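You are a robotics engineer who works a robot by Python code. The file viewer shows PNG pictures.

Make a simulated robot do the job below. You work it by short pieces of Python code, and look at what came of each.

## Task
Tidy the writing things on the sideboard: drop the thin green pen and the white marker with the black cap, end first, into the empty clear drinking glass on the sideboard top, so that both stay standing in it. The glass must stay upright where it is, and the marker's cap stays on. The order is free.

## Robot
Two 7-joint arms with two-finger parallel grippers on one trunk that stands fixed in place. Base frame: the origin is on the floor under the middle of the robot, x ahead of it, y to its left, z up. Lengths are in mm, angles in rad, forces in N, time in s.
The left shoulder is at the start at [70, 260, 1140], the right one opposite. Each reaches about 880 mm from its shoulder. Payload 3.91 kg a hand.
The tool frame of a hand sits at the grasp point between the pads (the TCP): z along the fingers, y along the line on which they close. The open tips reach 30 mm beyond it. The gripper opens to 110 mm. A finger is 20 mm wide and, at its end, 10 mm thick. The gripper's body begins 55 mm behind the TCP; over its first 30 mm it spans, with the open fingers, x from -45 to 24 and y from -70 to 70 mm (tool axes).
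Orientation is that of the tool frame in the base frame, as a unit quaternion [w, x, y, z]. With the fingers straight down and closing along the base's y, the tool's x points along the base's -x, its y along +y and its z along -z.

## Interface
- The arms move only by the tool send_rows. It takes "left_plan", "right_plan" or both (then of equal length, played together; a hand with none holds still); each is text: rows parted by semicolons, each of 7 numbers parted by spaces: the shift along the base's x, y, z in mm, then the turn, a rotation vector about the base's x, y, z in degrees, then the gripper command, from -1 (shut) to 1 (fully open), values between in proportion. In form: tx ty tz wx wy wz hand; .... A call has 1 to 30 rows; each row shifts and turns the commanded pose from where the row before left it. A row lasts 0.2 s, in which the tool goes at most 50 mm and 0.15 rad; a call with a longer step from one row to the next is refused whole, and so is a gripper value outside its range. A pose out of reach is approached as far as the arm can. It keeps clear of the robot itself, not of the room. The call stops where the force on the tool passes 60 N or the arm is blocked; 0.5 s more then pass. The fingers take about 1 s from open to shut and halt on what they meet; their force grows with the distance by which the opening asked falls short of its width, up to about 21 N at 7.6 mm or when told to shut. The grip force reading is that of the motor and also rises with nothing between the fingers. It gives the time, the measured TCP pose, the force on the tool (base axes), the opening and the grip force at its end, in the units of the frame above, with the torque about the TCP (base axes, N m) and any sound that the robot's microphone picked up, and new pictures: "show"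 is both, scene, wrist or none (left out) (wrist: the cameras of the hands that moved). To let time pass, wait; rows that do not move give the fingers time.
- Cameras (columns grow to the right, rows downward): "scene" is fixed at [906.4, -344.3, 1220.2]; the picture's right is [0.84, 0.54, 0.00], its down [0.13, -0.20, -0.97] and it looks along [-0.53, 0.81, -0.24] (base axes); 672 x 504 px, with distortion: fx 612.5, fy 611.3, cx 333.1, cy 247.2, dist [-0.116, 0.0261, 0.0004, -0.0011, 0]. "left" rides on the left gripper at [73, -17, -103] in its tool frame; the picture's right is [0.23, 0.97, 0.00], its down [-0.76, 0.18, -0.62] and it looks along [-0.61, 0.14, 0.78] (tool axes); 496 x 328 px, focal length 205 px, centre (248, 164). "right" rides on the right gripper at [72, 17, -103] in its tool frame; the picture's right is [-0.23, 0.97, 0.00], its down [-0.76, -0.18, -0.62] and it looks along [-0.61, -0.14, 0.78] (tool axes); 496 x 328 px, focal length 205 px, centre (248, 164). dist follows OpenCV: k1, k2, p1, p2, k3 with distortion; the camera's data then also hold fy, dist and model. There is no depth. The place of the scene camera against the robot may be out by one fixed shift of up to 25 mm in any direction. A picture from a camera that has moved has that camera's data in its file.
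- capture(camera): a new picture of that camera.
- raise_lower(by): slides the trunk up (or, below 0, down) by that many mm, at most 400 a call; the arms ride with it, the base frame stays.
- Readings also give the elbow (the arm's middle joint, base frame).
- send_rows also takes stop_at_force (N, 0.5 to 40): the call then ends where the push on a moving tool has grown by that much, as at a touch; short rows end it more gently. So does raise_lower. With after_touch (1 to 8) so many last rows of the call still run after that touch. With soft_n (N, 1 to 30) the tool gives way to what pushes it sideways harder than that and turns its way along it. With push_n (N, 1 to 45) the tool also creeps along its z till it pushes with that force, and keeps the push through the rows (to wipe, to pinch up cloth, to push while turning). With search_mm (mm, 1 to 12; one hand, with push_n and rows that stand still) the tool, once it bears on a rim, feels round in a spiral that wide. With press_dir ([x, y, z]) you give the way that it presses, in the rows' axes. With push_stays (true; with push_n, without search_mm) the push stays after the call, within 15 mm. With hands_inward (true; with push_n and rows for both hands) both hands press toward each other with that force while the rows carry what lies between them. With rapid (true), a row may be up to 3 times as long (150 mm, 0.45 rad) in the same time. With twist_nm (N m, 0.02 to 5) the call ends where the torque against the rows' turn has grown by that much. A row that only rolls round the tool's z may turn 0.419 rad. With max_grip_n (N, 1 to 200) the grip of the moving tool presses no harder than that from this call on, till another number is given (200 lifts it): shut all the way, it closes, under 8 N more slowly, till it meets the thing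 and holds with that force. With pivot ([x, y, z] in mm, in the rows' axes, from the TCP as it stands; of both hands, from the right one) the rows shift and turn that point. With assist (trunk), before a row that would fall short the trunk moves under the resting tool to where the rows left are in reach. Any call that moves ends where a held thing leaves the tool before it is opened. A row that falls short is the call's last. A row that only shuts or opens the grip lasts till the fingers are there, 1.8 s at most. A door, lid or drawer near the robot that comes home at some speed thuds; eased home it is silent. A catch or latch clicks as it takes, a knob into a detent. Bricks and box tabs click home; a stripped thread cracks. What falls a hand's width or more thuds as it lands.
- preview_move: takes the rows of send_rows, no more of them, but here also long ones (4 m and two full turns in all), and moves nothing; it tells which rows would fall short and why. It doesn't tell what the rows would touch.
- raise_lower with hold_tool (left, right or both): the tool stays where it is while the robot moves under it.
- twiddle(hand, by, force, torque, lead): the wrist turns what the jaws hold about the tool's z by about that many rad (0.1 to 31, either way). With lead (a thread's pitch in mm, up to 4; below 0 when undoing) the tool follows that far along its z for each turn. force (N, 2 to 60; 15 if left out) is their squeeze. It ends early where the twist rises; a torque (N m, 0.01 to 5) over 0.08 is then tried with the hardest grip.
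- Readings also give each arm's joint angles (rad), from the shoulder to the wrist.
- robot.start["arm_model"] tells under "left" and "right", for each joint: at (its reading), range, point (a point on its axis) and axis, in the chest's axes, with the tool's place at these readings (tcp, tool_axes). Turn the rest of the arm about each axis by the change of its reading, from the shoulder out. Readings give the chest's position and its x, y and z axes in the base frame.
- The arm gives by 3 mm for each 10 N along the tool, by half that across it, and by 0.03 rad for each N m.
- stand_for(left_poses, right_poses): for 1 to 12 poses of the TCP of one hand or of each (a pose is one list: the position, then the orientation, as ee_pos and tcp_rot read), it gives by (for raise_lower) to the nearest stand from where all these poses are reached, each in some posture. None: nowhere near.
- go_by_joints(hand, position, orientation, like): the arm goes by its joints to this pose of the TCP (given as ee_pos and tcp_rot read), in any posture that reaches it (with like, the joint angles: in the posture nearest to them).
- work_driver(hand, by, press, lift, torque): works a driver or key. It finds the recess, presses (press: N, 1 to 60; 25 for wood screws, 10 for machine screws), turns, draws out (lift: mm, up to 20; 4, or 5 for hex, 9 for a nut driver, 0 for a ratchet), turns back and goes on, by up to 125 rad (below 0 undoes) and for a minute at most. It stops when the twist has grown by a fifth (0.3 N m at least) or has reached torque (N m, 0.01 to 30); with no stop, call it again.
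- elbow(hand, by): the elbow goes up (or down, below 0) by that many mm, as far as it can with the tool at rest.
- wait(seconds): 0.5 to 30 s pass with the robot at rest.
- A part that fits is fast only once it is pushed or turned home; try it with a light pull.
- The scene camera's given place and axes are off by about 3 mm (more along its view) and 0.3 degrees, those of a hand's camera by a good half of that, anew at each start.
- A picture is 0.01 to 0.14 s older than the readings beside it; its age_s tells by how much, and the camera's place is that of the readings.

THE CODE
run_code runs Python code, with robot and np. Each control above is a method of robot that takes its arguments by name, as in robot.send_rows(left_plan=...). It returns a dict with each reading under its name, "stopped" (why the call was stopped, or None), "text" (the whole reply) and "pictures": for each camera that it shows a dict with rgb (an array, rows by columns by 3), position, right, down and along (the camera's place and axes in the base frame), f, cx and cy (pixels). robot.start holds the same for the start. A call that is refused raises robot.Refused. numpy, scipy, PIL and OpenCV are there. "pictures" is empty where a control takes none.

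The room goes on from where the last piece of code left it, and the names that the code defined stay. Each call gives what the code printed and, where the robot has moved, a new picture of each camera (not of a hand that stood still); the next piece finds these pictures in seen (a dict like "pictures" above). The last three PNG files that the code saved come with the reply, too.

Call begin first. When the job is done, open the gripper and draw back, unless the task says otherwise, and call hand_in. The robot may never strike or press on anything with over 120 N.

Request:
begin()

```text
The code runs in /workdir/runs/start0.
time: 0.0
left_ee_pos: [382.8, 474.6, 1124.0]
left_tcp_rot: [0.0, 0.0, 1.0, 0.0]
left_ft_force: [0.3, 0.7, 0.1]
left_ft_torque: [0.0, 0.02, 0.0]
left_width: 110.1
left_gripper_force: 0.2
left_joint angles: [-0.134, 2.337, 0.286, 1.99, -1.285, 0.717, 2.265]
left_elbow: [134.6, 524.3, 1402.6]
right_ee_pos: [457.7, 9.1, 1210.4]
right_tcp_rot: [-0.001, 0.0, 1.0, 0.001]
right_ft_force: [0.6, 0.3, -0.5]
right_ft_torque: [-0.01, 0.02, 0.0]
right_width: 109.8
right_gripper_force: 0.1
right_joint angles: [2.686, -0.126, -2.217, 1.482, -0.803, 1.166, -3.002]
right_elbow: [250.3, -184.1, 1465.1]
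trunk travel left (down, up): [-650.0, 290.0]
chest position: [0.1, 1.2, 1138.7]
chest axes: [[1.0, -0.0002, -0.0001], [0.0002, 1.0, -0.0002], [0.0001, 0.0002, 1.0]]
at 0 s; pictures: scene, right, left
```

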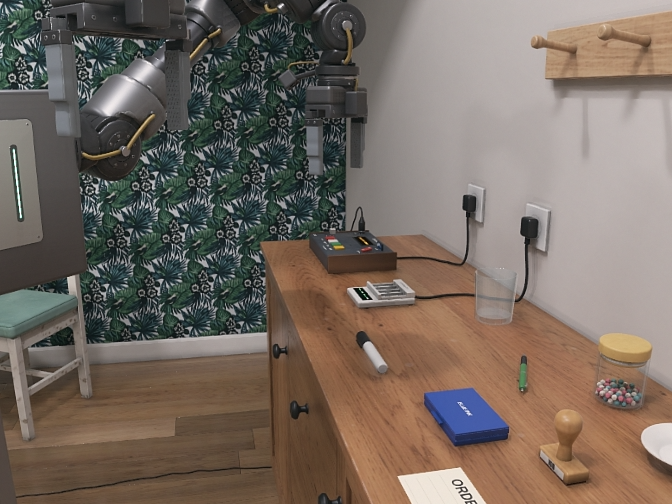

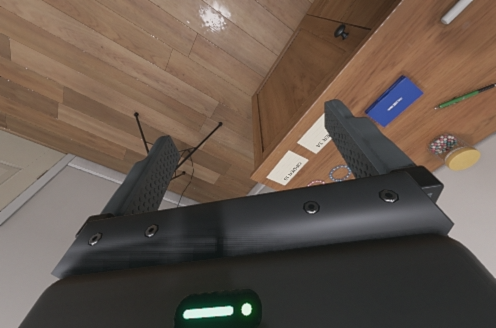

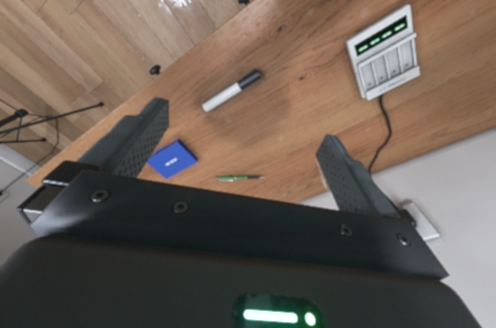

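```python
import cv2, numpy as np
from PIL import Image
print(robot.start.keys())
for k,p in robot.start['pictures'].items():
    print(k,{a:(b if a!='rgb' else b.shape) for a,b in p.items()})
print(robot.start['arm_model'])
P0=robot.start['pictures']
def up(img,name,s=2,box=None):
    if box: img=img[box[1]:box[3],box[0]:box[2]]
    Image.fromarray(cv2.resize(img,None,fx=s,fy=s,interpolation=cv2.INTER_CUBIC)).save(name)
up(P0['scene']['rgb'],'a.png',3,(300,200,672,504))
up(P0['left']['rgb'],'b.png',3)
```

```text
dict_keys(['stopped', 'text', 'time', 'left_ee_pos', 'left_tcp_rot', 'left_ft_force', 'left_ft_torque', 'left_width', 'left_gripper_force', 'left_joint angles', 'left_elbow', 'right_ee_pos', 'right_tcp_rot', 'right_ft_force', 'right_ft_torque', 'right_width', 'right_gripper_force', 'right_joint angles', 'right_elbow', 'trunk travel left (down, up)', 'chest position', 'chest axes', 'pictures', 'arm_model'])
scene {'position': array([ 906.4, -344.3, 1220.2]), 'right': array([0.8388, 0.5444, 0.    ]), 'down': array([ 0.1303, -0.2008, -0.9709]), 'along': array([-0.5286,  0.8145, -0.2393]), 'f': 612.5, 'cx': 333.1, 'cy': 247.2, 'fy': 611.3, 'dist': array([-0.116 ,  0.0261,  0.0004, -0.0011,  0.    ]), 'model': 'radial', 'age_s': 0.129, 'rgb': (504, 672, 3)}
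right {'position': array([ 384.4,   25.7, 1313.2]), 'right': array([2.276e-01, 9.738e-01, 6.000e-04]), 'down': array([ 0.762 , -0.1785,  0.6224]), 'along': array([ 0.6062, -0.1412, -0.7827]), 'f': 205.3, 'cx': 248.0, 'cy': 164.0, 'age_s': 0.108, 'rgb': (328, 496, 3)}
left {'position': array([ 309.1,  455.9, 1229.5]), 'right': array([-0.2258,  0.9742, -0.0015]), 'down': array([0.7616, 0.1775, 0.6233]), 'along': array([ 0.6074,  0.1396, -0.782 ]), 'f': 205.3, 'cx': 248.0, 'cy': 164.0, 'age_s': 0.124, 'rgb': (328, 496, 3)}
{'left': {'at': [-0.13369, 2.33734, 0.28658, 1.98898, -1.28474, 0.71803, 2.26509], 'range': [[-1.15192, 2.96706], [-0.40143, 2.56563], [-2.56563, 2.56563], [0.03491, 2.51327], [-1.46608, 1.46608], [-2.00713, 2.00713], [-3.00197, 3.00197]], 'point': [[69.9, 187.5, 0.1], [69.9, 259.9, 0.1], [80.3, 341.6, 78.2], [135.2, 526.3, 262.7], [348.7, 434.8, 233.9], [381.5, 474.0, 175.6], [381.5, 474.0, 120.6]], 'axis': [[0.0, -1.0, -0.0002], [0.9911, 0.0, -0.1332], [-0.0924, -0.7201, -0.6877], [0.1881, 0.6656, -0.7222], [-0.4815, -0.5784, -0.6585], [-0.7681, 0.6403, -0.0007], [-0.0011, -0.0002, 1.0]], 'slides': [False, False, False, False, False, False, False], 'tcp': [381.7, 474.0, -14.4], 'tool_axes': [[-1.0, 0.0005, -0.0011], [0.0005, 1.0, 0.0002], [0.0011, 0.0002, -1.0]]}, 'right': {'at': [2.68624, -0.12566, -2.21587, 1.48213, -0.80303, 1.16536, -3.00266], 'range': [[-1.15192, 2.96706], [-0.40143, 2.56563], [-2.56563, 2.56563], [0.03491, 2.51327], [-1.46608, 1.46608], [-2.00713, 2.00713], [-3.00197, 3.00197]], 'point': [[69.9, -188.1, 0.0], [69.9, -260.4, 0.0], [119.4, -246.2, 101.2], [250.3, -188.5, 326.2], [386.0, -0.9, 291.2], [456.6, 8.9, 260.6], [456.6, 8.9, 205.6]], 'axis': [[0.0, -1.0, -0.0002], [0.8982, 0.0001, -0.4396], [0.4361, 0.1252, 0.8911], [-0.7509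, 0.5964, 0.2837], [0.3905, 0.0545, 0.919], [-0.1384, 0.9904, 0.0001], [0.0002, 0.0001, -1.0]], 'slides': [False, False, False, False, False, False, False], 'tcp': [456.6, 9.0, 70.6], 'tool_axes': [[-1.0, 0.0, -0.0002], [0.0, 1.0, 0.0001], [0.0002, 0.0001, -1.0]]}}
at 0 s; pictures: a.png, b.png
```

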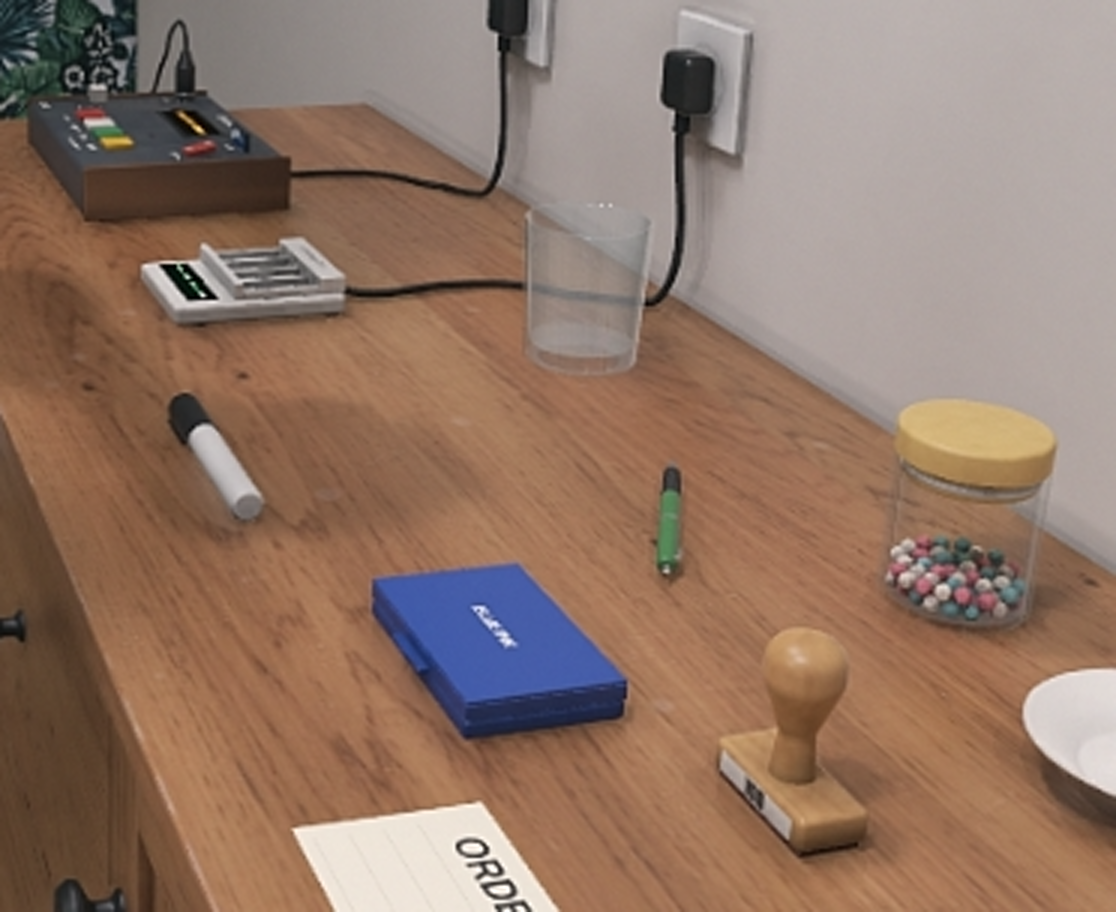

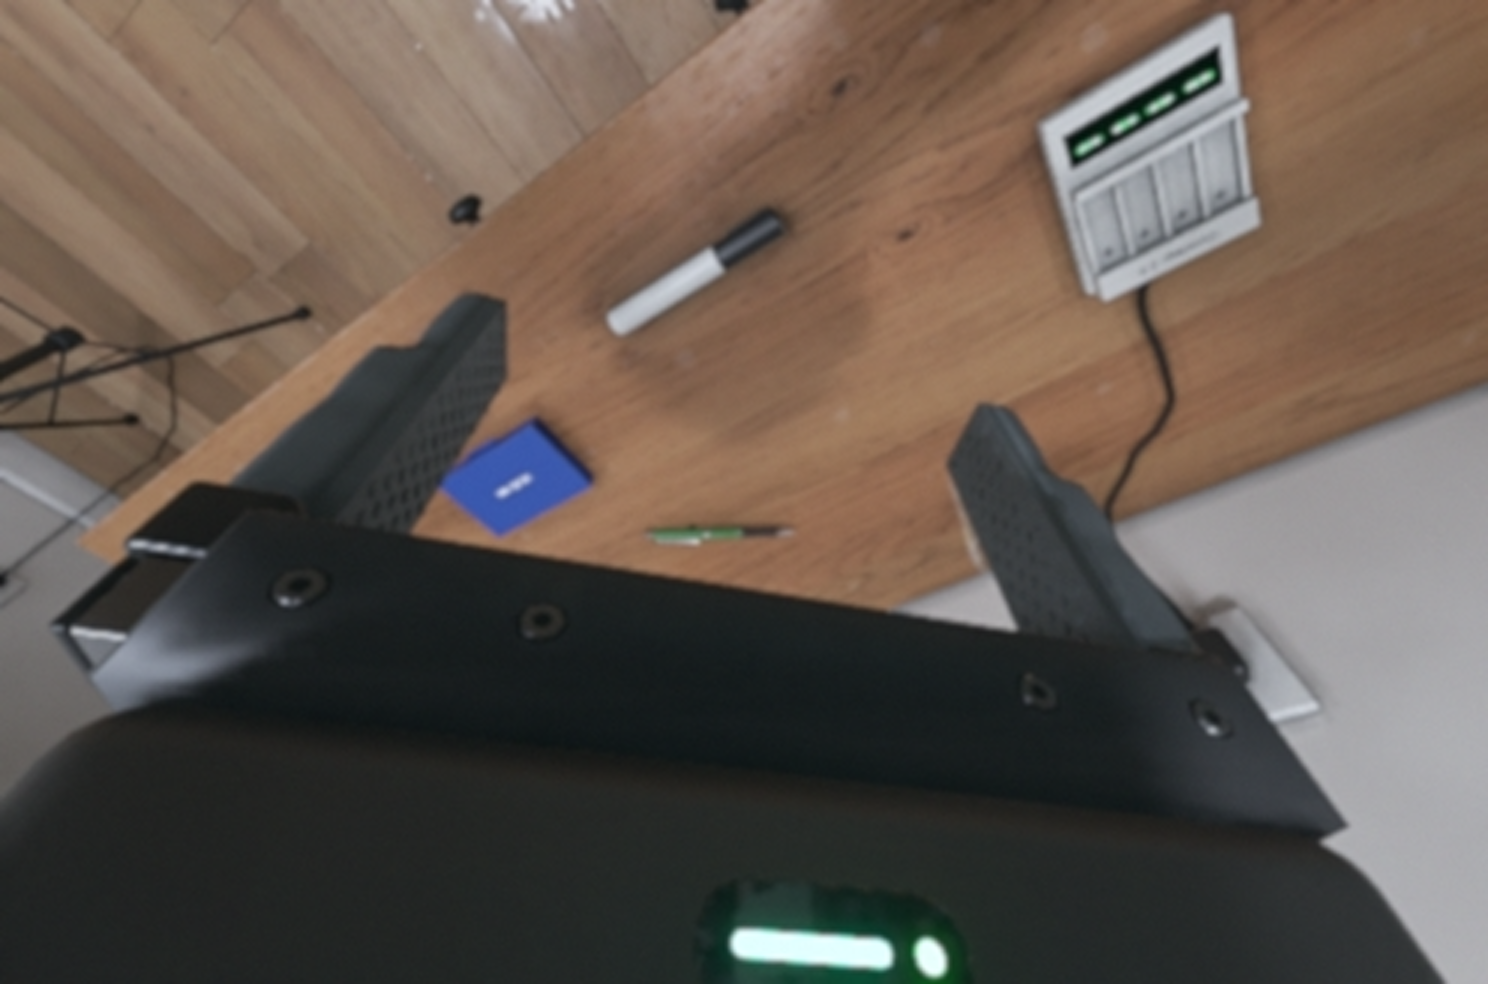

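```python
from scipy.spatial.transform import Rotation as Rot
def ray(p,u,v):
    if 'dist' in p and p['dist'] is not None:
        K=np.array([[p['f'],0,p['cx']],[0,p.get('fy',p['f']),p['cy']],[0,0,1]])
        x,y=cv2.undistortPoints(np.array([[[u,v]]],float),K,np.array(p['dist'],float))[0,0]
    else:
        x=(u-p['cx'])/p['f']; y=(v-p['cy'])/p['f']
    d=x*np.array(p['right'])+y*np.array(p['down'])+np.array(p['along'])
    return np.array(p['position'],float), d/np.linalg.norm(d)
def proj(p,X):
    X=np.array(X,float)-p['position']
    z=X@p['along']; x=X@p['right']/z; y=X@p['down']/z
    if 'dist' in p:
        k1,k2,p1,p2,k3=p['dist']; r2=x*x+y*y
        s=1+k1*r2+k2*r2*r2+k3*r2**3
        x,y=x*s+2*p1*x*y+p2*(r2+2*x*x), y*s+p1*(r2+2*y*y)+2*p2*x*y
    return np.array([p['cx']+p['f']*x,p['cy']+p.get('fy',p['f'])*y])
def tri(*rays):
    A=np.zeros((3,3));b=np.zeros(3)
    for o,d in rays:
        M=np.eye(3)-np.outer(d,d);A+=M;b+=M@o
    X=np.linalg.solve(A,b)
    return X.round(1),[round(float(np.linalg.norm(np.cross(X-o,d))),1) for o,d in rays]
def onz(p,u,v,z):
    o,d=ray(p,u,v); return (o+d*(z-o[2])/d[2]).round(1)
S=P0['scene'];L=P0['left'];Rr=P0['right']
def s3(x,y): return (300+(x+.5)/3-.5,200+(y+.5)/3-.5)
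def l3(x,y): return ((x+.5)/3-.5,(y+.5)/3-.5)
print('marker white',tri(ray(S,*s3(248,505)),ray(L,*l3(617,323))))
print('marker cap',tri(ray(S,*s3(182,405)),ray(L,*l3(777,220))))
print('pen back',tri(ray(S,*s3(667,572)),ray(L,*l3(648,535))))
print('pen tip',tri(ray(S,*s3(673,467)),ray(L,*l3(790,532))))
print('knot',tri(ray(S,*s3(243,375)),ray(L,*l3(907,235))))
print('knot2',tri(ray(S,*s3(88,386)),ray(L,*l3(840,88))))
print('pad',tri(ray(S,*s3(519,565)),ray(L,*l3(591,481))))
up(P0['right']['rgb'],'b.png',3)
```

```text
marker white (array([502.5, 409.6, 820.3]), [3.2, 3.2])
marker cap (array([410.4, 500.4, 823.9]), [2.9, 2.9])
pen back (array([703.6, 456.7, 814.8]), [3.9, 3.9])
pen tip (array([670.5, 582.2, 814.2]), [3.4, 3.4])
knot (array([403.1, 586.4, 812.5]), [3.0, 3.0])
knot2 (array([335.8, 517.5, 814.5]), [2.1, 2.1])
pad (array([646.1, 403.8, 825.6]), [6.0, 6.0])
at 0 s; pictures: b.png
```

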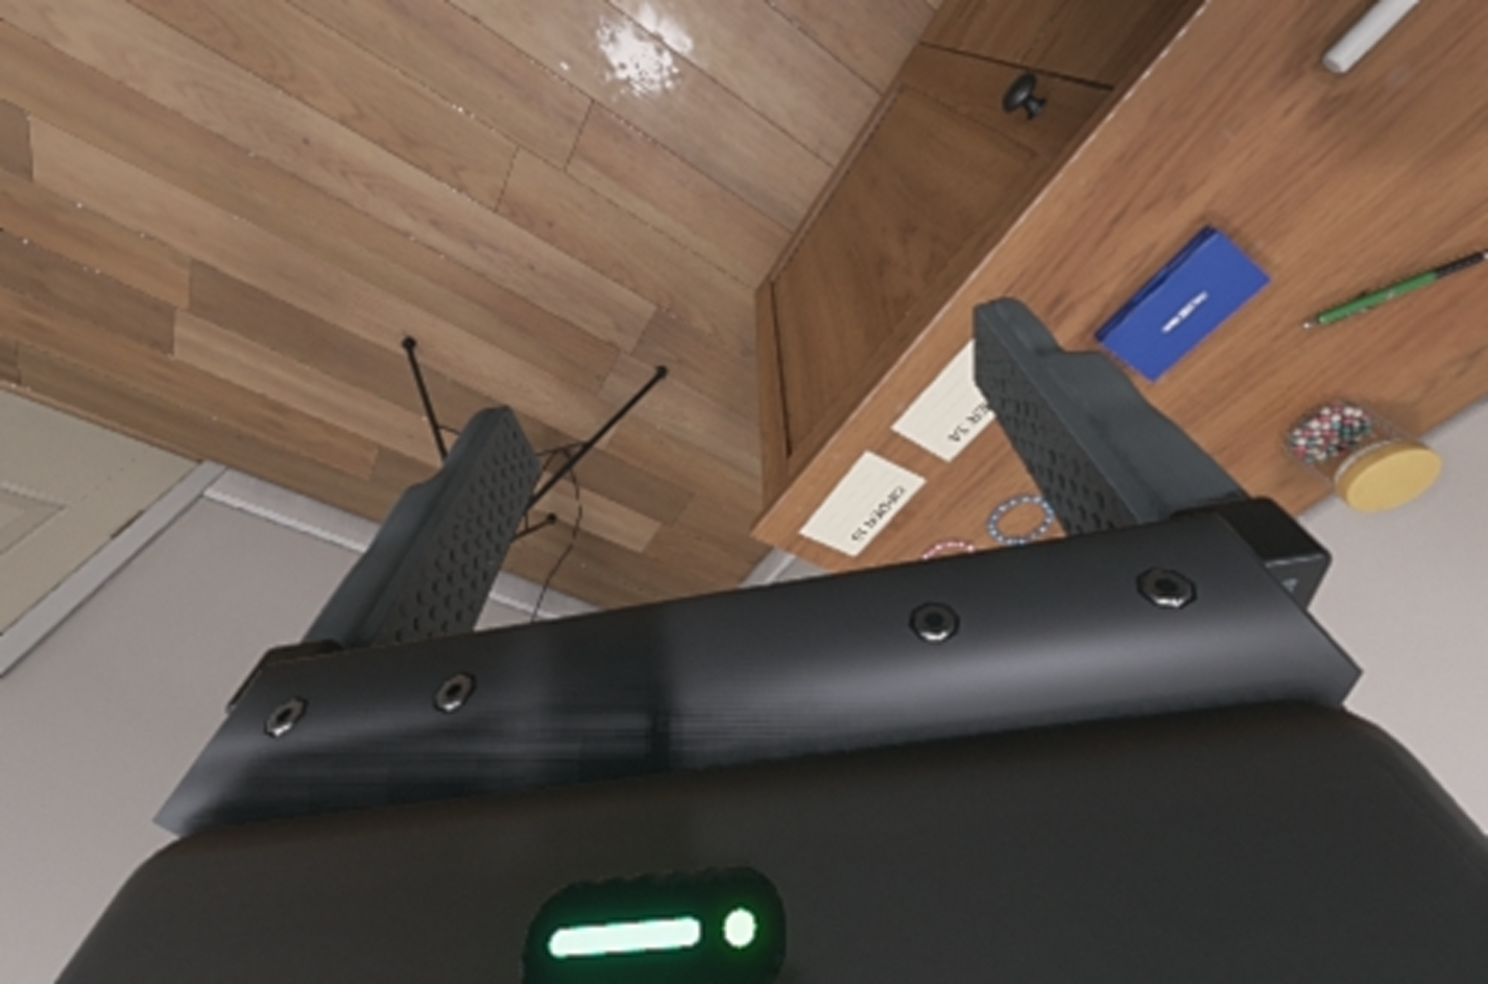

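```python
for z in (805,812):
    print(z,'glass',onz(S,*s3(582,353),z),onz(S,*s3(528,353),z),onz(S,*s3(637,353),z))
    print(' wall',onz(S,*s3(370,105),z),onz(S,*s3(780,368),z),onz(S,*s3(1110,570),z))
    print(' edge',onz(S,*s3(5,420),z),onz(S,*s3(215,900),z), onz(S,262,242,z))
    print(' jar',onz(S,*s3(955,600),z),'charger',onz(S,*s3(180,322),z),onz(S,*s3(345,312),z))
print(tri(ray(Rr,*l3(1333,62)),ray(L,*l3(617,323))))
print(tri(ray(Rr,*l3(1333,62)),ray(L,*l3(617,323)),ray(S,*s3(248,505))))
print(tri(ray(Rr,*l3(1308,325)),ray(L,*l3(645,535))))
print(tri(ray(Rr,*l3(1268,278)),ray(L,*l3(591,481))))
print(tri(ray(Rr,*l3(1211,228)),ray(L,*l3(535,420))))
g=onz(S,*s3(582,353),812)
for h in (80,90,100,110):
    print(h,(proj(S,g+[0,0,h])-[300,200])*3)
```

```text
805 glass [562.6 759.8 805. ] [532.5 741.1 805. ] [593.3 778.8 805. ]
 wall [ 134.4 1357.1  805. ] [680.8 800.3 805. ] [893.  597.4 805. ]
 edge [313.  467.5 805. ] [637.4 145.4 805. ] [-220.8 1008.9  805. ]
 jar [829.1 524.7 805. ] charger [311.2 671.9 805. ] [396.4 751.  805. ]
812 glass [568.4 741.2 812. ] [538.8 722.8 812. ] [598.6 759.9 812. ]
 wall [ 147.4 1328.5  812. ] [684.6 781.  812. ] [893.3 581.6 812. ]
 edge [323.  453.8 812. ] [641.9 137.1 812. ] [-201.8  986.1  812. ]
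 jar [830.4 510.1 812. ] charger [321.2 654.8 812. ] [405.  732.6 812. ]
(array([505.7, 406.2, 806.3]), [0.5, 0.5])
(array([503.7, 406. , 817.1]), [6.5, 2.7, 6.6])
(array([708.7, 452.1, 804.6]), [0.3, 0.3])
(array([650.6, 399.6, 812.9]), [0.7, 0.7])
(array([602.2, 350.3, 806.7]), [0.5, 0.5])
80 [589.58804303 231.83397072]
90 [590.64100758 216.53569153]
100 [591.69022435 201.17077929]
110 [592.73556339 185.73955138]
at 0 s; pictures: none, as the robot has not moved
```

```python
st={'r':robot.start}
def q2R(q): return Rot.from_quat([q[1],q[2],q[3],q[0]])
def R2q(R): x,y,z,w=R.as_quat(); return [w,x,y,z]
def pose(h='left'):
    r=st['r']; return np.array(r[h+'_ee_pos'],float), q2R(r[h+'_tcp_rot'])
Rdown=q2R([0,0,1,0])
def ori(yaw,pitch=0):
    # yaw: heading of tool -x; pitch: fingers swing from straight down toward that heading
    return Rot.from_euler('z',yaw,degrees=True)*Rot.from_euler('y',-pitch,degrees=True)*Rdown
def rows(p1,R1,g,p0=None,R0=None,ds=35,da=6.5,n=None):
    a,b=pose()
    if p0 is None:p0=a
    if R0 is None:R0=b
    if R1 is None:R1=R0
    d=np.array(p1,float)-p0; w=np.degrees((R1*R0.inv()).as_rotvec())
    if n is None: n=int(max(1,np.ceil(np.linalg.norm(d)/ds),np.ceil(np.linalg.norm(w)/da)))
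    return [list(d/n)+list(w/n)+[g]]*n
def txt(rs): return '; '.join(' '.join('%.3f'%v for v in r) for r in rs)
def rep(r):
    st['r']=r
    p,R=pose()
    print('t',r['time'],'stop',r['stopped'],'pos',p,'x',R.as_matrix()[:,0].round(3),'z',R.as_matrix()[:,2].round(3),'F',r['left_ft_force'],'w',r['left_width'],'gf',r['left_gripper_force'],'\n  q',r['left_joint angles'],'elbow',r['left_elbow'],'chest',r.get('chest position'))
    for l in r['text'].split('\n'):
        if any(k in l.lower() for k in ('sound','short','heard','microph')): print('  !',l)
def send(rs,**k):
    k.setdefault('show','none')
    for i in range(0,len(rs),30):
        r=robot.send_rows(left_plan=txt(rs[i:i+30]),**k); rep(r)
        if r['stopped']: break
    return r
def go(p,R,g,ds=35,da=6.5,**k): return send(rows(p,R,g,ds=ds,da=da),**k)
def prev(rs):
    r=robot.preview_move(left_plan=txt(rs)); print(r['text'])
V={}
def cap(name,cam='left'):
    r=robot.capture(camera=cam); V[name]=r['pictures'][cam]; return V[name]
print(ori(45,90).as_matrix().round(2))
prev(rows([530,620,1060],ori(55),1))
```

```text
[[-0.   -0.71  0.71]
 [-0.    0.71  0.71]
 [-1.    0.   -0.  ]]
every row is in reach
at 0 s; pictures: scene
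```

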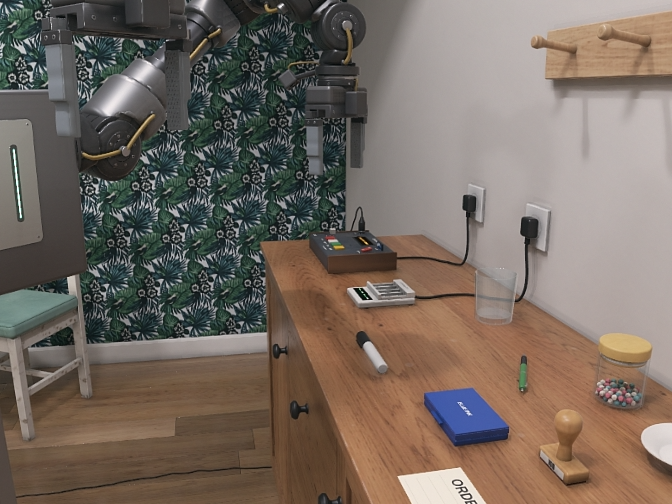

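```python
cap('v0')
go([530,640,1060],ori(55),1)
up(cap('v1')['rgb'],'a.png',3)
```

```text
t 2.5 stop None pos [ 529.7  639.7 1062.5] x [-0.575 -0.818 -0.004] z [ 0.003  0.004 -1.   ] F [-0.3, 0.3, 0.3] w 110.1 gf 0.2 
  q [-0.833, 2.466, 0.164, 0.916, -1.206, 0.955, 2.541] elbow [312.9, 494.7, 1316.9] chest [-0.6, -0.1, 1138.8]
at 3 s; pictures: scene, left, a.png
```

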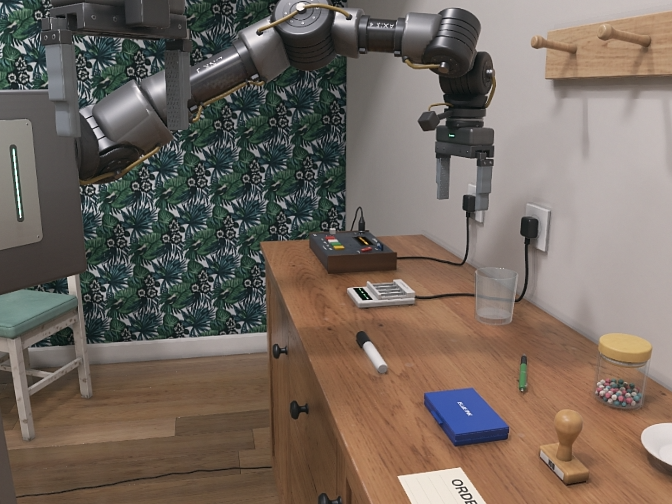

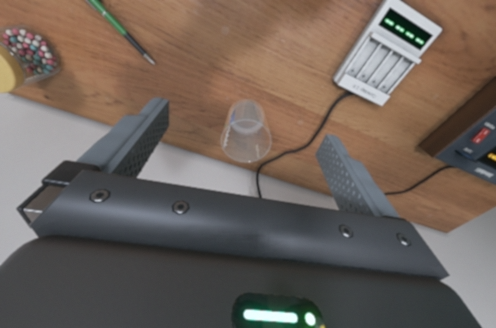

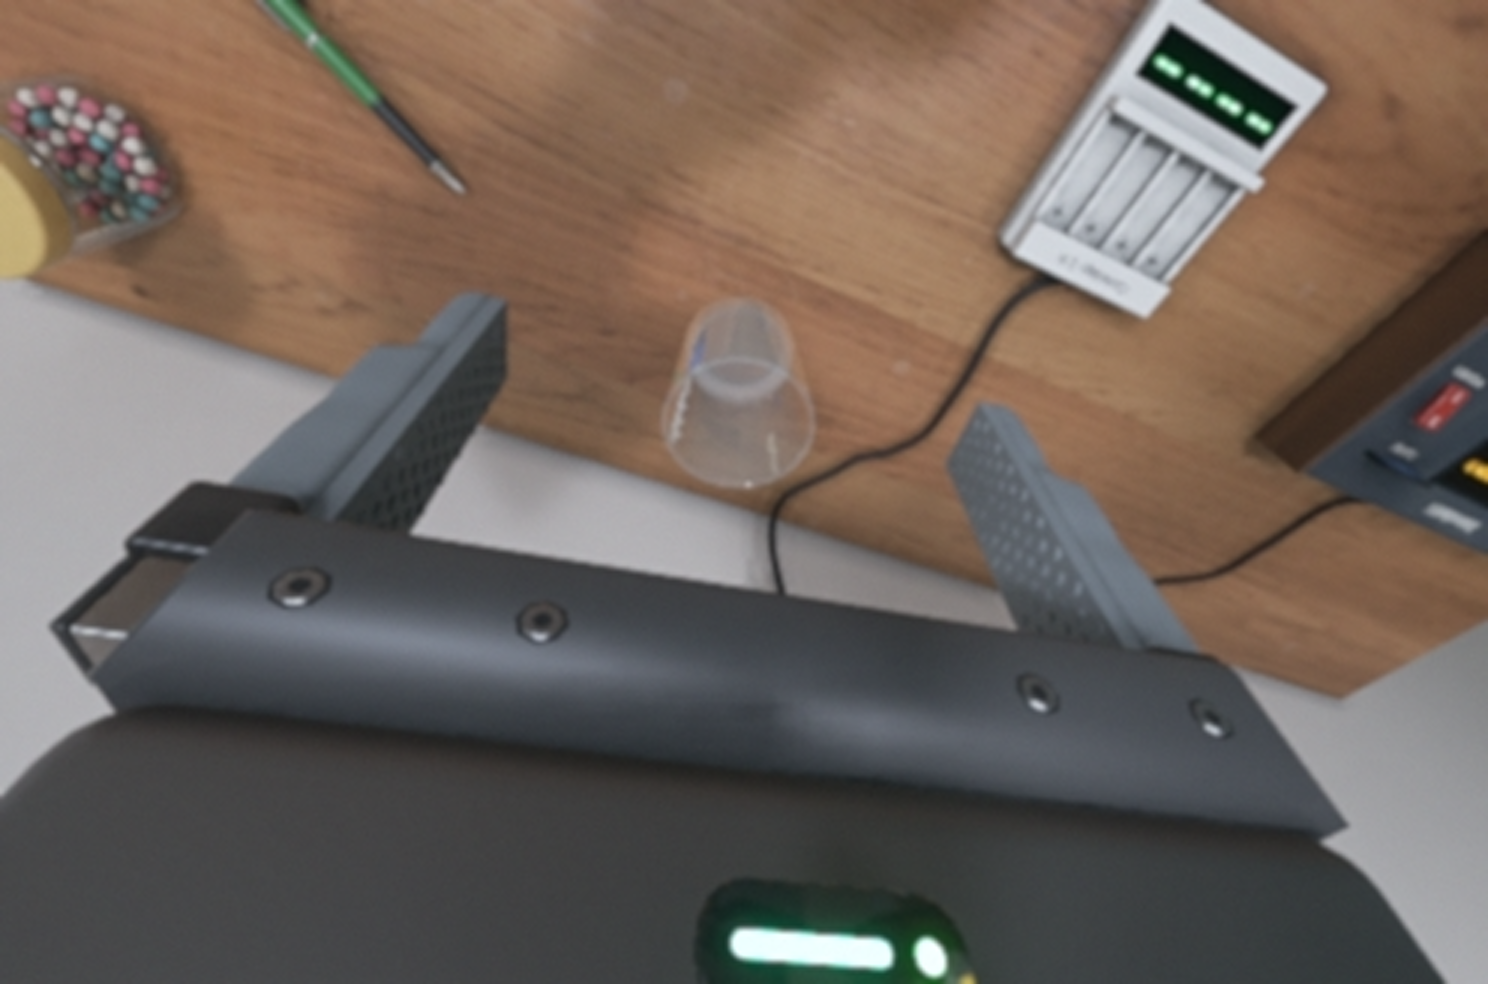

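```python
from scipy.optimize import least_squares
AM=robot.start['arm_model']
def fk(q,h='left',cz=1138.7,pts=False):
    m=AM[h]; R=np.eye(3); t=np.zeros(3); P=[]
    for i in range(7):
        a=np.array(m['axis'][i]);a=a/np.linalg.norm(a);p=np.array(m['point'][i])
        P.append(R@p+t+[0,0,cz])
        Ri=Rot.from_rotvec(a*(q[i]-m['at'][i])).as_matrix()
        t=t+R@(p-Ri@p); R=R@Ri
    X=R@np.array(m['tcp'])+t+[0,0,cz]; RR=R@np.array(m['tool_axes']).T
    return (X,RR,np.array(P)) if pts else (X,RR)
print(fk(st['r']['left_joint angles']))
def ik(p,R,q0,h='left',cz=1138.7,mar=0.08):
    rg=np.array(AM[h]['range']); lo=rg[:,0]+mar; hi=rg[:,1]-mar
    q0=np.clip(q0,lo+1e-3,hi-1e-3)
    def f(q):
        X,RR=fk(q,h,cz)
        return np.r_[(X-p),300*Rot.from_matrix(RR@R.as_matrix().T).as_rotvec(),0.3*(q-q0)]
    s=least_squares(f,q0,bounds=(lo,hi),max_nfev=60)
    return s.x.round(2),round(float(np.linalg.norm(s.fun[:6])),1)
q=np.array(st['r']['left_joint angles'])
v1=V['v1']
print('tip',tri(ray(v1,*l3(466,192)),ray(L,*l3(794,532))))
print('green/black',tri(ray(v1,*l3(376,103)),ray(L,*l3(742,533))))
print('charger',tri(ray(v1,*l3(1050,283)),ray(L,*l3(1142,290))))
print('spot',tri(ray(v1,*l3(675,90)),ray(L,*l3(842,414))))
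for cz in (1138,1050,980):
    print(cz)
    for nm,p,R in [('pen106',[700,480,825],ori(106)),('pen-74',[680,555,825],ori(-74)),('mk135',[485,425,825],ori(135)),('mk-45',[485,425,825],ori(-45)),
               ('rel camdown',[570,740,950],ori(45,90)),('rel camup',[570,740,950],ori(225,-90))]:
        print(' ',nm,ik(np.array(p,float),R,q,cz=cz))
```

```text
(array([ 530.0993079 ,  639.72643765, 1060.46116564]), array([[-5.76060603e-01, -8.17407270e-01, -9.19441619e-05],
       [-8.17396941e-01,  5.76052154e-01,  5.23826423e-03],
       [-4.22893114e-03,  3.09215972e-03, -9.99986901e-01]]))
tip (array([675.6, 588. , 802. ]), [0.8, 0.8])
green/black (array([689.1, 539. , 802.8]), [1.6, 1.6])
charger (array([393.8, 743.2, 831.3]), [1.4, 1.4])
spot (array([548.6, 590.8, 795.4]), [1.4, 1.4])
1138
  pen106 (array([-1.07,  2.49,  0.58,  0.79, -1.39,  0.86,  2.92]), 277.0)
  pen-74 (array([-1.07,  2.49,  0.18,  1.26, -0.44,  0.55,  1.03]), 99.6)
  mk135 (array([-1.07,  2.49, -0.12,  0.88, -1.39,  1.64,  2.92]), 337.4)
  mk-45 (array([-1.03,  2.44,  0.33,  1.84, -0.65,  0.2 ,  1.76]), 0.0)
  rel camdown (array([-1.07,  2.23, -0.15,  1.55,  0.3 , -1.2 ,  2.61]), 3.6)
  rel camup (array([ 0.53,  0.23,  0.88,  1.55, -0.1 , -0.51,  2.92]), 0.0)
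1050
  pen106 (array([-1.07,  2.49,  0.64,  0.72, -1.39,  0.84,  2.92]), 226.0)
  pen-74 (array([-1.07,  2.49,  0.36,  1.09, -0.73,  0.67,  0.84]), 68.1)
  mk135 (array([-1.07,  2.49, -0.2 ,  0.82, -1.39,  1.76,  2.92]), 301.1)
  mk-45 (array([-0.82,  2.41,  0.39,  1.89, -0.84,  0.33,  1.74]), 0.0)
  rel camdown (array([-0.8 ,  2.33, -0.32,  1.66,  0.08, -1.12,  2.81]), 0.0)
  rel camup (array([ 0.61,  0.3 ,  0.8 ,  1.66, -0.03, -0.73,  2.92]), 0.0)
980
  pen106 (array([-1.07,  2.49,  0.7 ,  0.66, -1.39,  0.81,  2.92]), 198.3)
  pen-74 (array([-1.07,  2.49,  0.57,  0.94, -1.07,  0.67,  0.59]), 62.5)
  mk135 (array([-1.07,  2.49, -0.28,  0.76, -1.39,  1.86,  2.92]), 284.6)
  mk-45 (array([-0.67,  2.41,  0.43,  1.88, -0.96,  0.46,  1.71]), 0.0)
  rel camdown (array([-0.56,  2.31, -0.31,  1.7 ,  0.  , -1.02,  2.7 ]), 0.0)
  rel camup (array([ 0.75,  0.34,  0.76,  1.7 ,  0.02, -0.89,  2.83]), 0.0)
at 3 s; pictures: none, as the robot has not moved
```

```python
import time
rg=np.array(AM['left']['range'])
def rodr(a,t):
    K=np.array([[0,-a[2],a[1]],[a[2],0,-a[0]],[-a[1],a[0],0]]); return np.eye(3)+np.sin(t)*K+(1-np.cos(t))*K@K
_m={h:(np.array(AM[h]['axis'])/np.linalg.norm(AM[h]['axis'],axis=1)[:,None],np.array(AM[h]['point']),np.array(AM[h]['at']),np.array(AM[h]['tcp']),np.array(AM[h]['tool_axes']).T) for h in AM}
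def fkj(q,h='left',cz=1138.7):
    A,Pn,at,tcp,ax=_m[h]; R=np.eye(3); t=np.array([0,0,cz],float); P=[];W=[]
    for i in range(7):
        P.append(R@Pn[i]+t); W.append(R@A[i]); Ri=rodr(A[i],q[i]-at[i]); t=t+R@(Pn[i]-Ri@Pn[i]); R=R@Ri
    X=R@tcp+t; P=np.array(P);W=np.array(W)
    return X,R@ax,P,np.vstack([np.cross(W,X-P).T,300*W.T])
def ik2(p,R,q0,h='left',cz=1138.7,mar=0.05,it=60,cen=0.0):
    lo=rg[:,0]+mar;hi=rg[:,1]-mar; q=np.clip(q0,lo,hi); Rm=R.as_matrix()
    for k in range(it):
        X,RR,P,J=fkj(q,h,cz)
        e=np.r_[p-X,300*cv2.Rodrigues(Rm@RR.T)[0].ravel()]
        if np.linalg.norm(e)<0.3 and (cen==0 or k>25): break
        act=np.ones(7)
        for _ in range(2):
            Ja=J*act
            Jp=Ja.T@np.linalg.inv(Ja@Ja.T+200*np.eye(6)); dq=Jp@e
            if cen and k<25:
                u=(q-rg.mean(1))/(rg[:,1]-rg[:,0])*2
                dq=dq+act*((np.eye(7)-Jp@Ja)@(-cen*u**5))
            act=act*~(((q<=lo)&(dq<0))|((q>=hi)&(dq>0)))
        dq*=min(1,0.4/np.abs(dq).max()); q=np.clip(q+dq,lo,hi)
    return q,np.linalg.norm(e),P
def multi(p,R,cz,h='left',n=25):
    rs=np.random.RandomState(0);out=[]
    for i in range(n):
        q,e,P=ik2(np.array(p,float),R,rs.uniform(rg[:,0],rg[:,1]),h,cz,cen=0.5)
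        if e<1.5: out.append((round(float(np.min(np.minimum(q-rg[:,0],rg[:,1]-q))),2),q.round(2),P[3].round()))
    out.sort(key=lambda a:-a[0]); res=[]
    for o in out:
        if all(np.abs(o[1]-r[1]).max()>0.7 for r in res): res.append(o)
    return res[:3]
t0=time.time()
for cz in (1138,1030):
    print(cz)
    for nm,p,R in [('pen106',[700,480,825],ori(106)),('pen-74',[680,555,825],ori(-74)),('mk135',[485,425,825],ori(135)),('mk-45',[485,425,825],ori(-45)),
               ('rel camdown',[570,740,950],ori(45,90)),('rel camup',[570,740,950],ori(225,-90))]:
        print(' ',nm)
        for o in multi(p,R,cz): print('     ',*o)
print(time.time()-t0)
```

```text
1138
  pen106
      0.34 [ 1.14  0.34  0.19  0.49 -0.36 -1.66  1.82] [ 406.  391. 1019.]
      0.34 [ 1.21  0.26  0.08  0.38  0.52 -1.6   1.05] [ 422.  361. 1038.]
  pen-74
      0.31 [ 1.2   0.43  0.16  0.34 -0.03 -1.58 -1.72] [ 401.  421. 1044.]
  mk135
      0.22 [ 1.77 -0.18  2.07  1.8   1.08  0.09 -0.81] [ 443.  220. 1199.]
      0.2 [ 1.72  0.98 -1.98  1.78 -1.27  0.02 -1.57] [ 304.  558. 1160.]
      0.1 [-1.05  2.4   0.41  1.84 -0.73  0.18 -1.41] [ 334.  506. 1256.]
  mk-45
      0.24 [ 1.81 -0.16  2.13  1.81  1.02  0.11  2.31] [ 441.  226. 1210.]
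      0.18 [ 1.7   0.98 -1.96  1.78 -1.29  0.02  1.57] [ 304.  559. 1157.]
      0.1 [-1.06  2.39  0.43  1.84 -0.74  0.18  1.73] [ 333.  508. 1254.]
  rel camdown
      0.98 [ 0.16  0.85  0.03  1.53  0.46 -0.62  0.63] [141. 545. 898.]
      0.76 [ 1.01  1.34 -1.61  1.5   0.71 -0.92  1.44] [ 167.  622. 1075.]
      0.63 [ 0.52  0.23  0.88  1.55 -0.1  -0.51 -0.22] [269. 370. 834.]
  rel camup
      0.84 [ 0.25  1.16 -0.49  1.51  0.63 -0.75 -2.12] [138. 601. 985.]
      0.76 [ 0.95  1.34 -1.54  1.5   0.71 -0.91 -1.73] [ 165.  621. 1071.]
      0.47 [ 1.28  0.07  1.95  1.51 -0.64 -0.76  1.94] [ 427.  315. 1021.]
1030
  pen106
      0.2 [ 1.36  0.38  0.25  0.37 -0.79 -1.81  2.2 ] [417. 409. 988.]
      0.08 [ 1.23  0.32  0.    0.67  0.3  -1.93  1.27] [419. 378. 939.]
  pen-74
      0.26 [ 1.39  0.49  0.19  0.31 -0.59 -1.74 -1.22] [400. 444. 999.]
      0.17 [ 1.3   0.42  0.01  0.49  0.37 -1.84 -2.06] [412. 414. 968.]
  mk135
      0.21 [ 2.03 -0.19  2.06  1.88  1.07  0.32 -0.87] [ 414.  215. 1185.]
      0.19 [-0.8   2.37  0.47  1.89 -0.94  0.35 -1.42] [ 291.  513. 1207.]
      0.11 [ 2.07  0.95 -2.13  1.84 -1.36  0.23 -1.52] [ 289.  553. 1131.]
  mk-45
      0.22 [ 2.06 -0.18  2.1   1.88  1.02  0.33  2.26] [ 411.  219. 1193.]
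      0.2 [-0.81  2.36  0.48  1.89 -0.95  0.35  1.71] [ 291.  515. 1204.]
  rel camdown
      0.85 [ 1.24  1.47 -1.53  1.66  0.36 -0.97  1.47] [ 135.  633. 1009.]
      0.85 [ 0.34  1.34 -0.42  1.66  0.36 -0.92  1.2 ] [129. 626. 947.]
      0.84 [ 0.41  0.62  0.44  1.67  0.14 -0.79  0.22] [214. 490. 765.]
  rel camup
      0.85 [ 0.28  1.3  -0.31  1.66  0.35 -0.91 -2.01] [129. 622. 931.]
      0.85 [ 1.22  1.47 -1.5   1.66  0.36 -0.97 -1.68] [ 135.  633. 1008.]
      0.49 [-0.66  1.93  0.02  1.67  0.29 -1.04 -1.12] [ 176.  614. 1117.]
9.600283145904541
at 3 s; pictures: none, as the robot has not moved
```

```python
cap('s1','scene')
rs=rows([500,730,990],ori(20),1); prev(rs)
send(rs)
up(cap('v2')['rgb'],'a.png',3)
rs=rows([560,640,985],ori(65),1); prev(rs)
send(rs)
up(cap('v3')['rgb'],'b.png',3)
```

```text
every row is in reach
t 4.4 stop None pos [498.9 730.6 990.4] x [-0.939 -0.343  0.006] z [-0.006 -0.003 -1.   ] F [-0.1, -1.0, 0.5] w 110.1 gf 0.0 
  q [-0.976, 2.361, -0.054, 0.794, -0.833, 1.077, 2.014] elbow [309.7, 525.9, 1263.9] chest [0.6, -0.3, 1139.8]
every row is in reach
t 6.3 stop None pos [561.2 638.9 983. ] x [-0.421 -0.907 -0.   ] z [-0.004  0.002 -1.   ] F [-0.1, 1.2, -0.5] w 110.1 gf 0.1 
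  q [-1.066, 2.443, 0.332, 0.789, -1.162, 0.885, 2.744] elbow [343.0, 495.7, 1256.4] chest [0.9, -0.1, 1139.8]
at 6 s; pictures: scene, left, a.png, b.png
```

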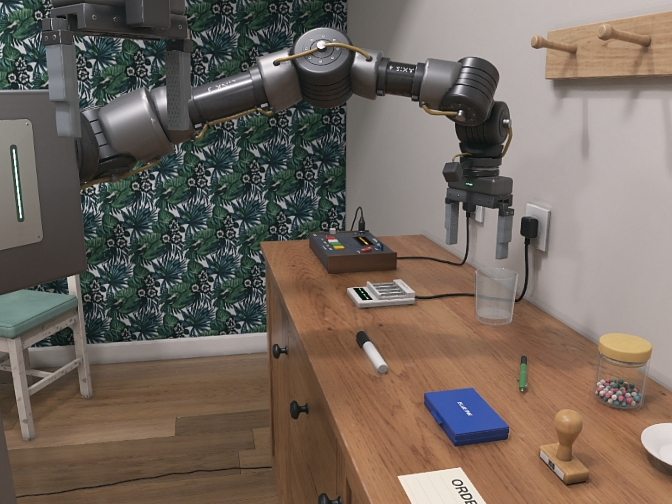

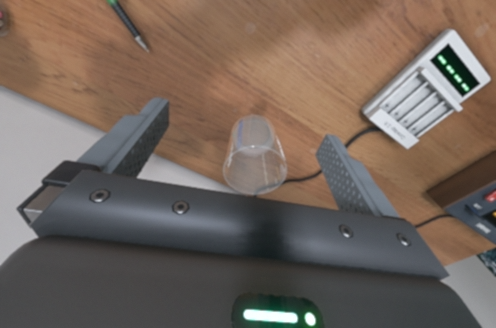

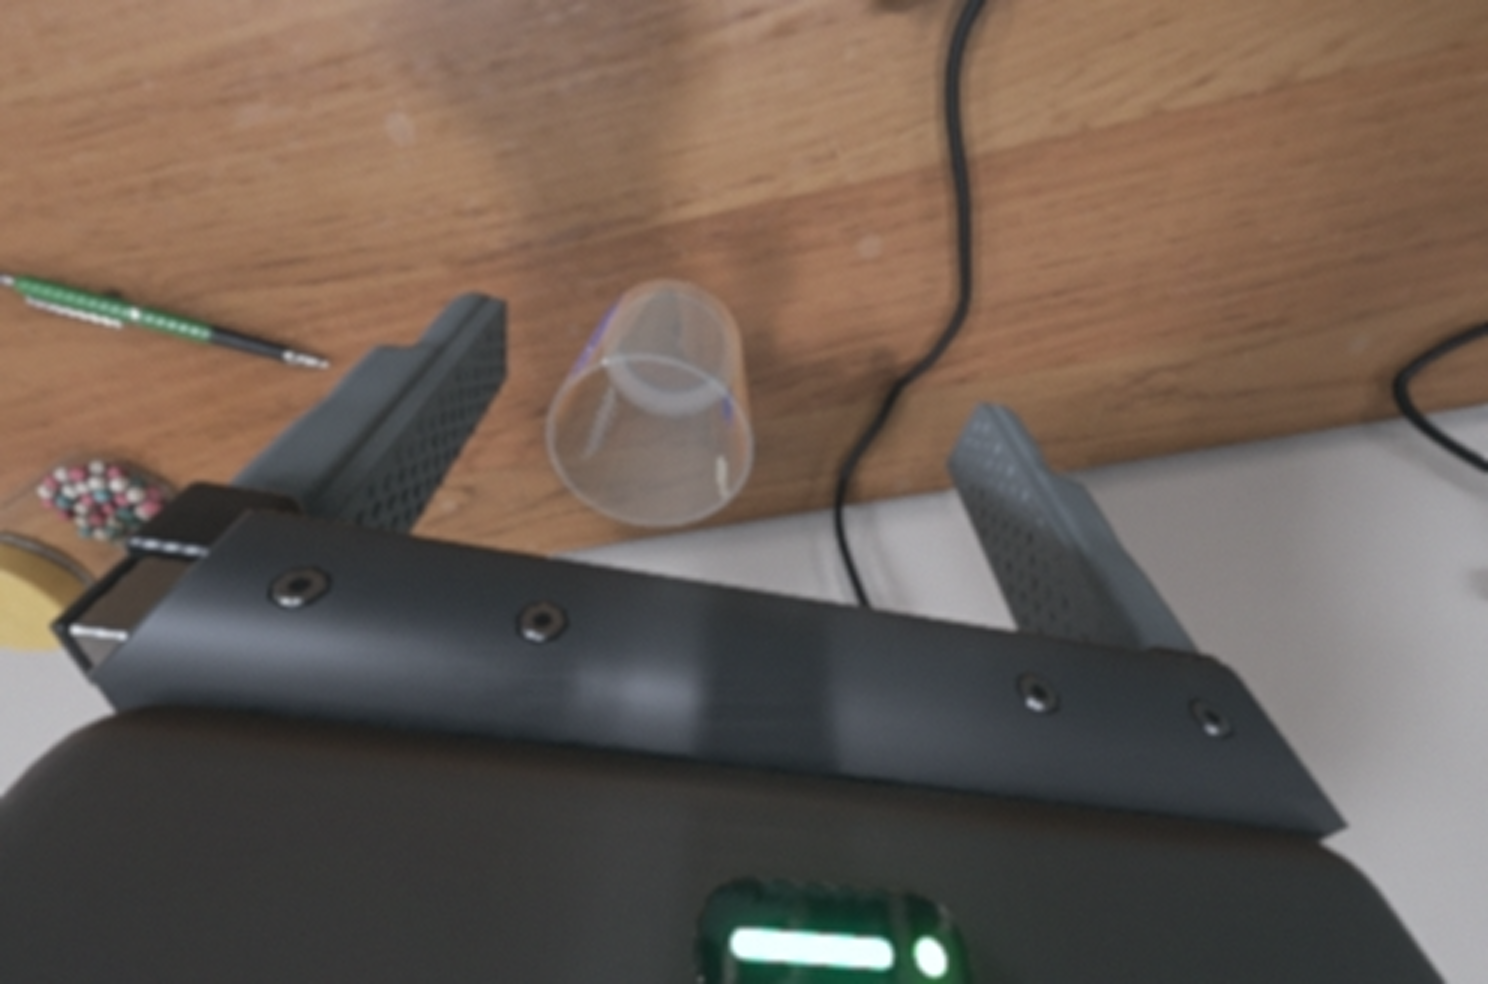

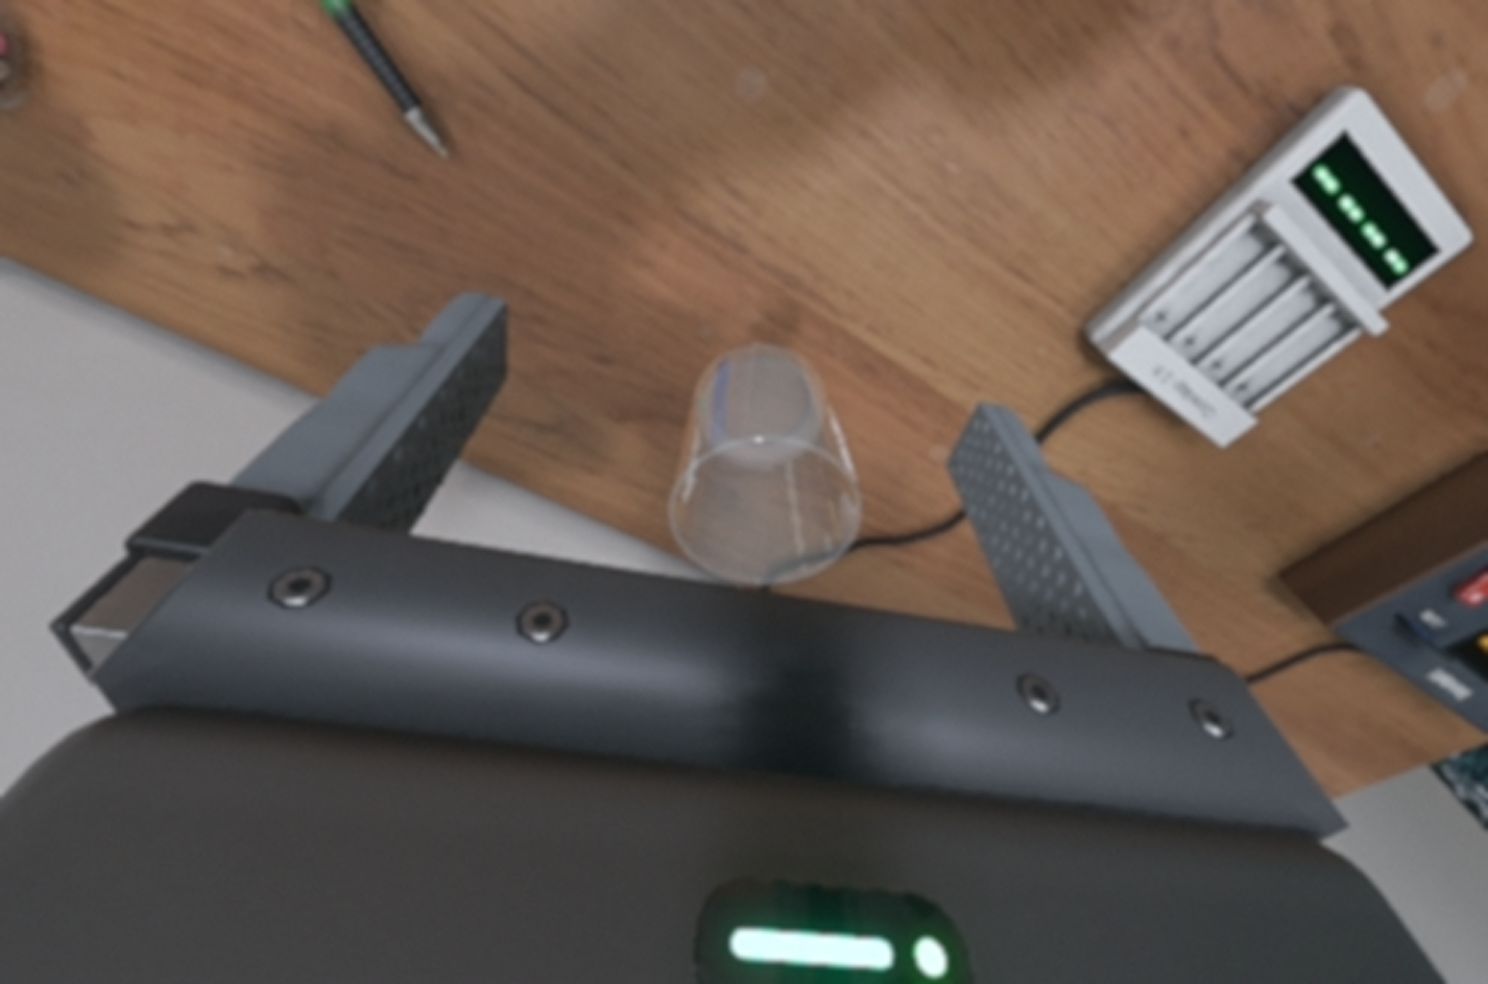

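```python
v2,v3=V['v2'],V['v3']
rim={'v1':[(663,420),(738,358),(815,422),(742,487),(685,466),(795,468)],
     'v2':[(548,432),(645,354),(752,443),(660,525),(580,498),(728,497),(606,361)],
     'v3':[(670,508),(760,438),(860,505),(765,584),(695,560),(838,557)]}
def f(x):
    e=[]
    for k,ps in rim.items():
        for u,v in ps:
            o,d=ray(V[k],*l3(u,v)); X=o+d*(x[2]-o[2])/d[2]
            e.append(np.hypot(X[0]-x[0],X[1]-x[1])-x[3])
    return e
s=least_squares(f,[570,740,890,38]); print(s.x.round(1),np.round(s.fun,1))
print('spot',tri(ray(v1,*l3(675,90)),ray(L,*l3(842,414)),ray(v2,*l3(400,127)),ray(v3,*l3(750,83))))
print('tip',tri(ray(v1,*l3(466,192)),ray(v2,*l3(329,366)),ray(v3,*l3(447,157))))
print('g/b',tri(ray(v1,*l3(376,103)),ray(v2,*l3(210,333)),ray(v3,*l3(338,12))))
print('spot2',tri(ray(v1,*l3(902,367)),ray(v2,*l3(869,246)),ray(L,*l3(1105,389))))
base={'v1':[(741,298),(690,345),(793,347)],'v2':[(668,281),(742,345),(606,335)],'v3':[(760,343),(697,402),(824,400)]}
for k,ps in base.items():
    print(k,[onz(V[k],*l3(u,v),797) for u,v in ps])
G=s.x
for dx in (-G[3],0,G[3]):
    print((proj(S,[G[0]+dx*.84,G[1]+dx*.54,G[2]])-[300,200])*3)
```

```text
[570.9 732.1 892.8  39.9] [ 1.   0.6 -0.8 -0.4 -0.4 -0.2 -0.6  1.1  0.7 -0.7 -0.2 -1.2  0.2  0.2
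 -1.  -0.9  1.6  0.5  0.5]
spot (array([547.8, 590.3, 797.5]), [1.6, 1.5, 1.1, 0.8])
tip (array([673.8, 589.1, 805.1]), [0.6, 0.3, 0.9])
g/b (array([687.4, 538. , 806.8]), [0.7, 2.3, 1.7])
spot2 (array([477.2, 784.3, 798.7]), [0.9, 0.6, 0.8])
v1 [array([558.8, 701.4, 797. ]), array([601.2, 717.9, 797. ]), array([539.9, 744.1, 797. ])]
v2 [array([542.6, 714.2, 797. ]), array([550.7, 762.2, 797. ]), array([584.2, 701.1, 797. ])]
v3 [array([565. , 699.8, 797. ]), array([604.8, 726.4, 797. ]), array([537.4, 739.3, 797. ])]
[525.63642025 234.83752794]
[588.77906902 234.735352  ]
[651.52310918 234.61029475]
at 6 s; pictures: none, as the robot has not moved
```

```python
rs=rows([480,440,960],ori(-45),0.0,ds=30,da=6); prev(rs)
send(rs)
up(cap('m1')['rgb'],'a.png',3)
```

```text
every row is in reach
t 10.4 stop None pos [479.6 440.6 960.9] x [-0.707  0.707 -0.003] z [ 0.    -0.004 -1.   ] F [-0.1, 0.0, -0.3] w 55.5 gf 0.0 
  q [-0.691, 2.386, 0.367, 1.89, -0.904, 0.417, 1.684] elbow [272.3, 511.5, 1341.6] chest [0.6, -0.3, 1139.8]
at 10 s; pictures: scene, left, a.png
```

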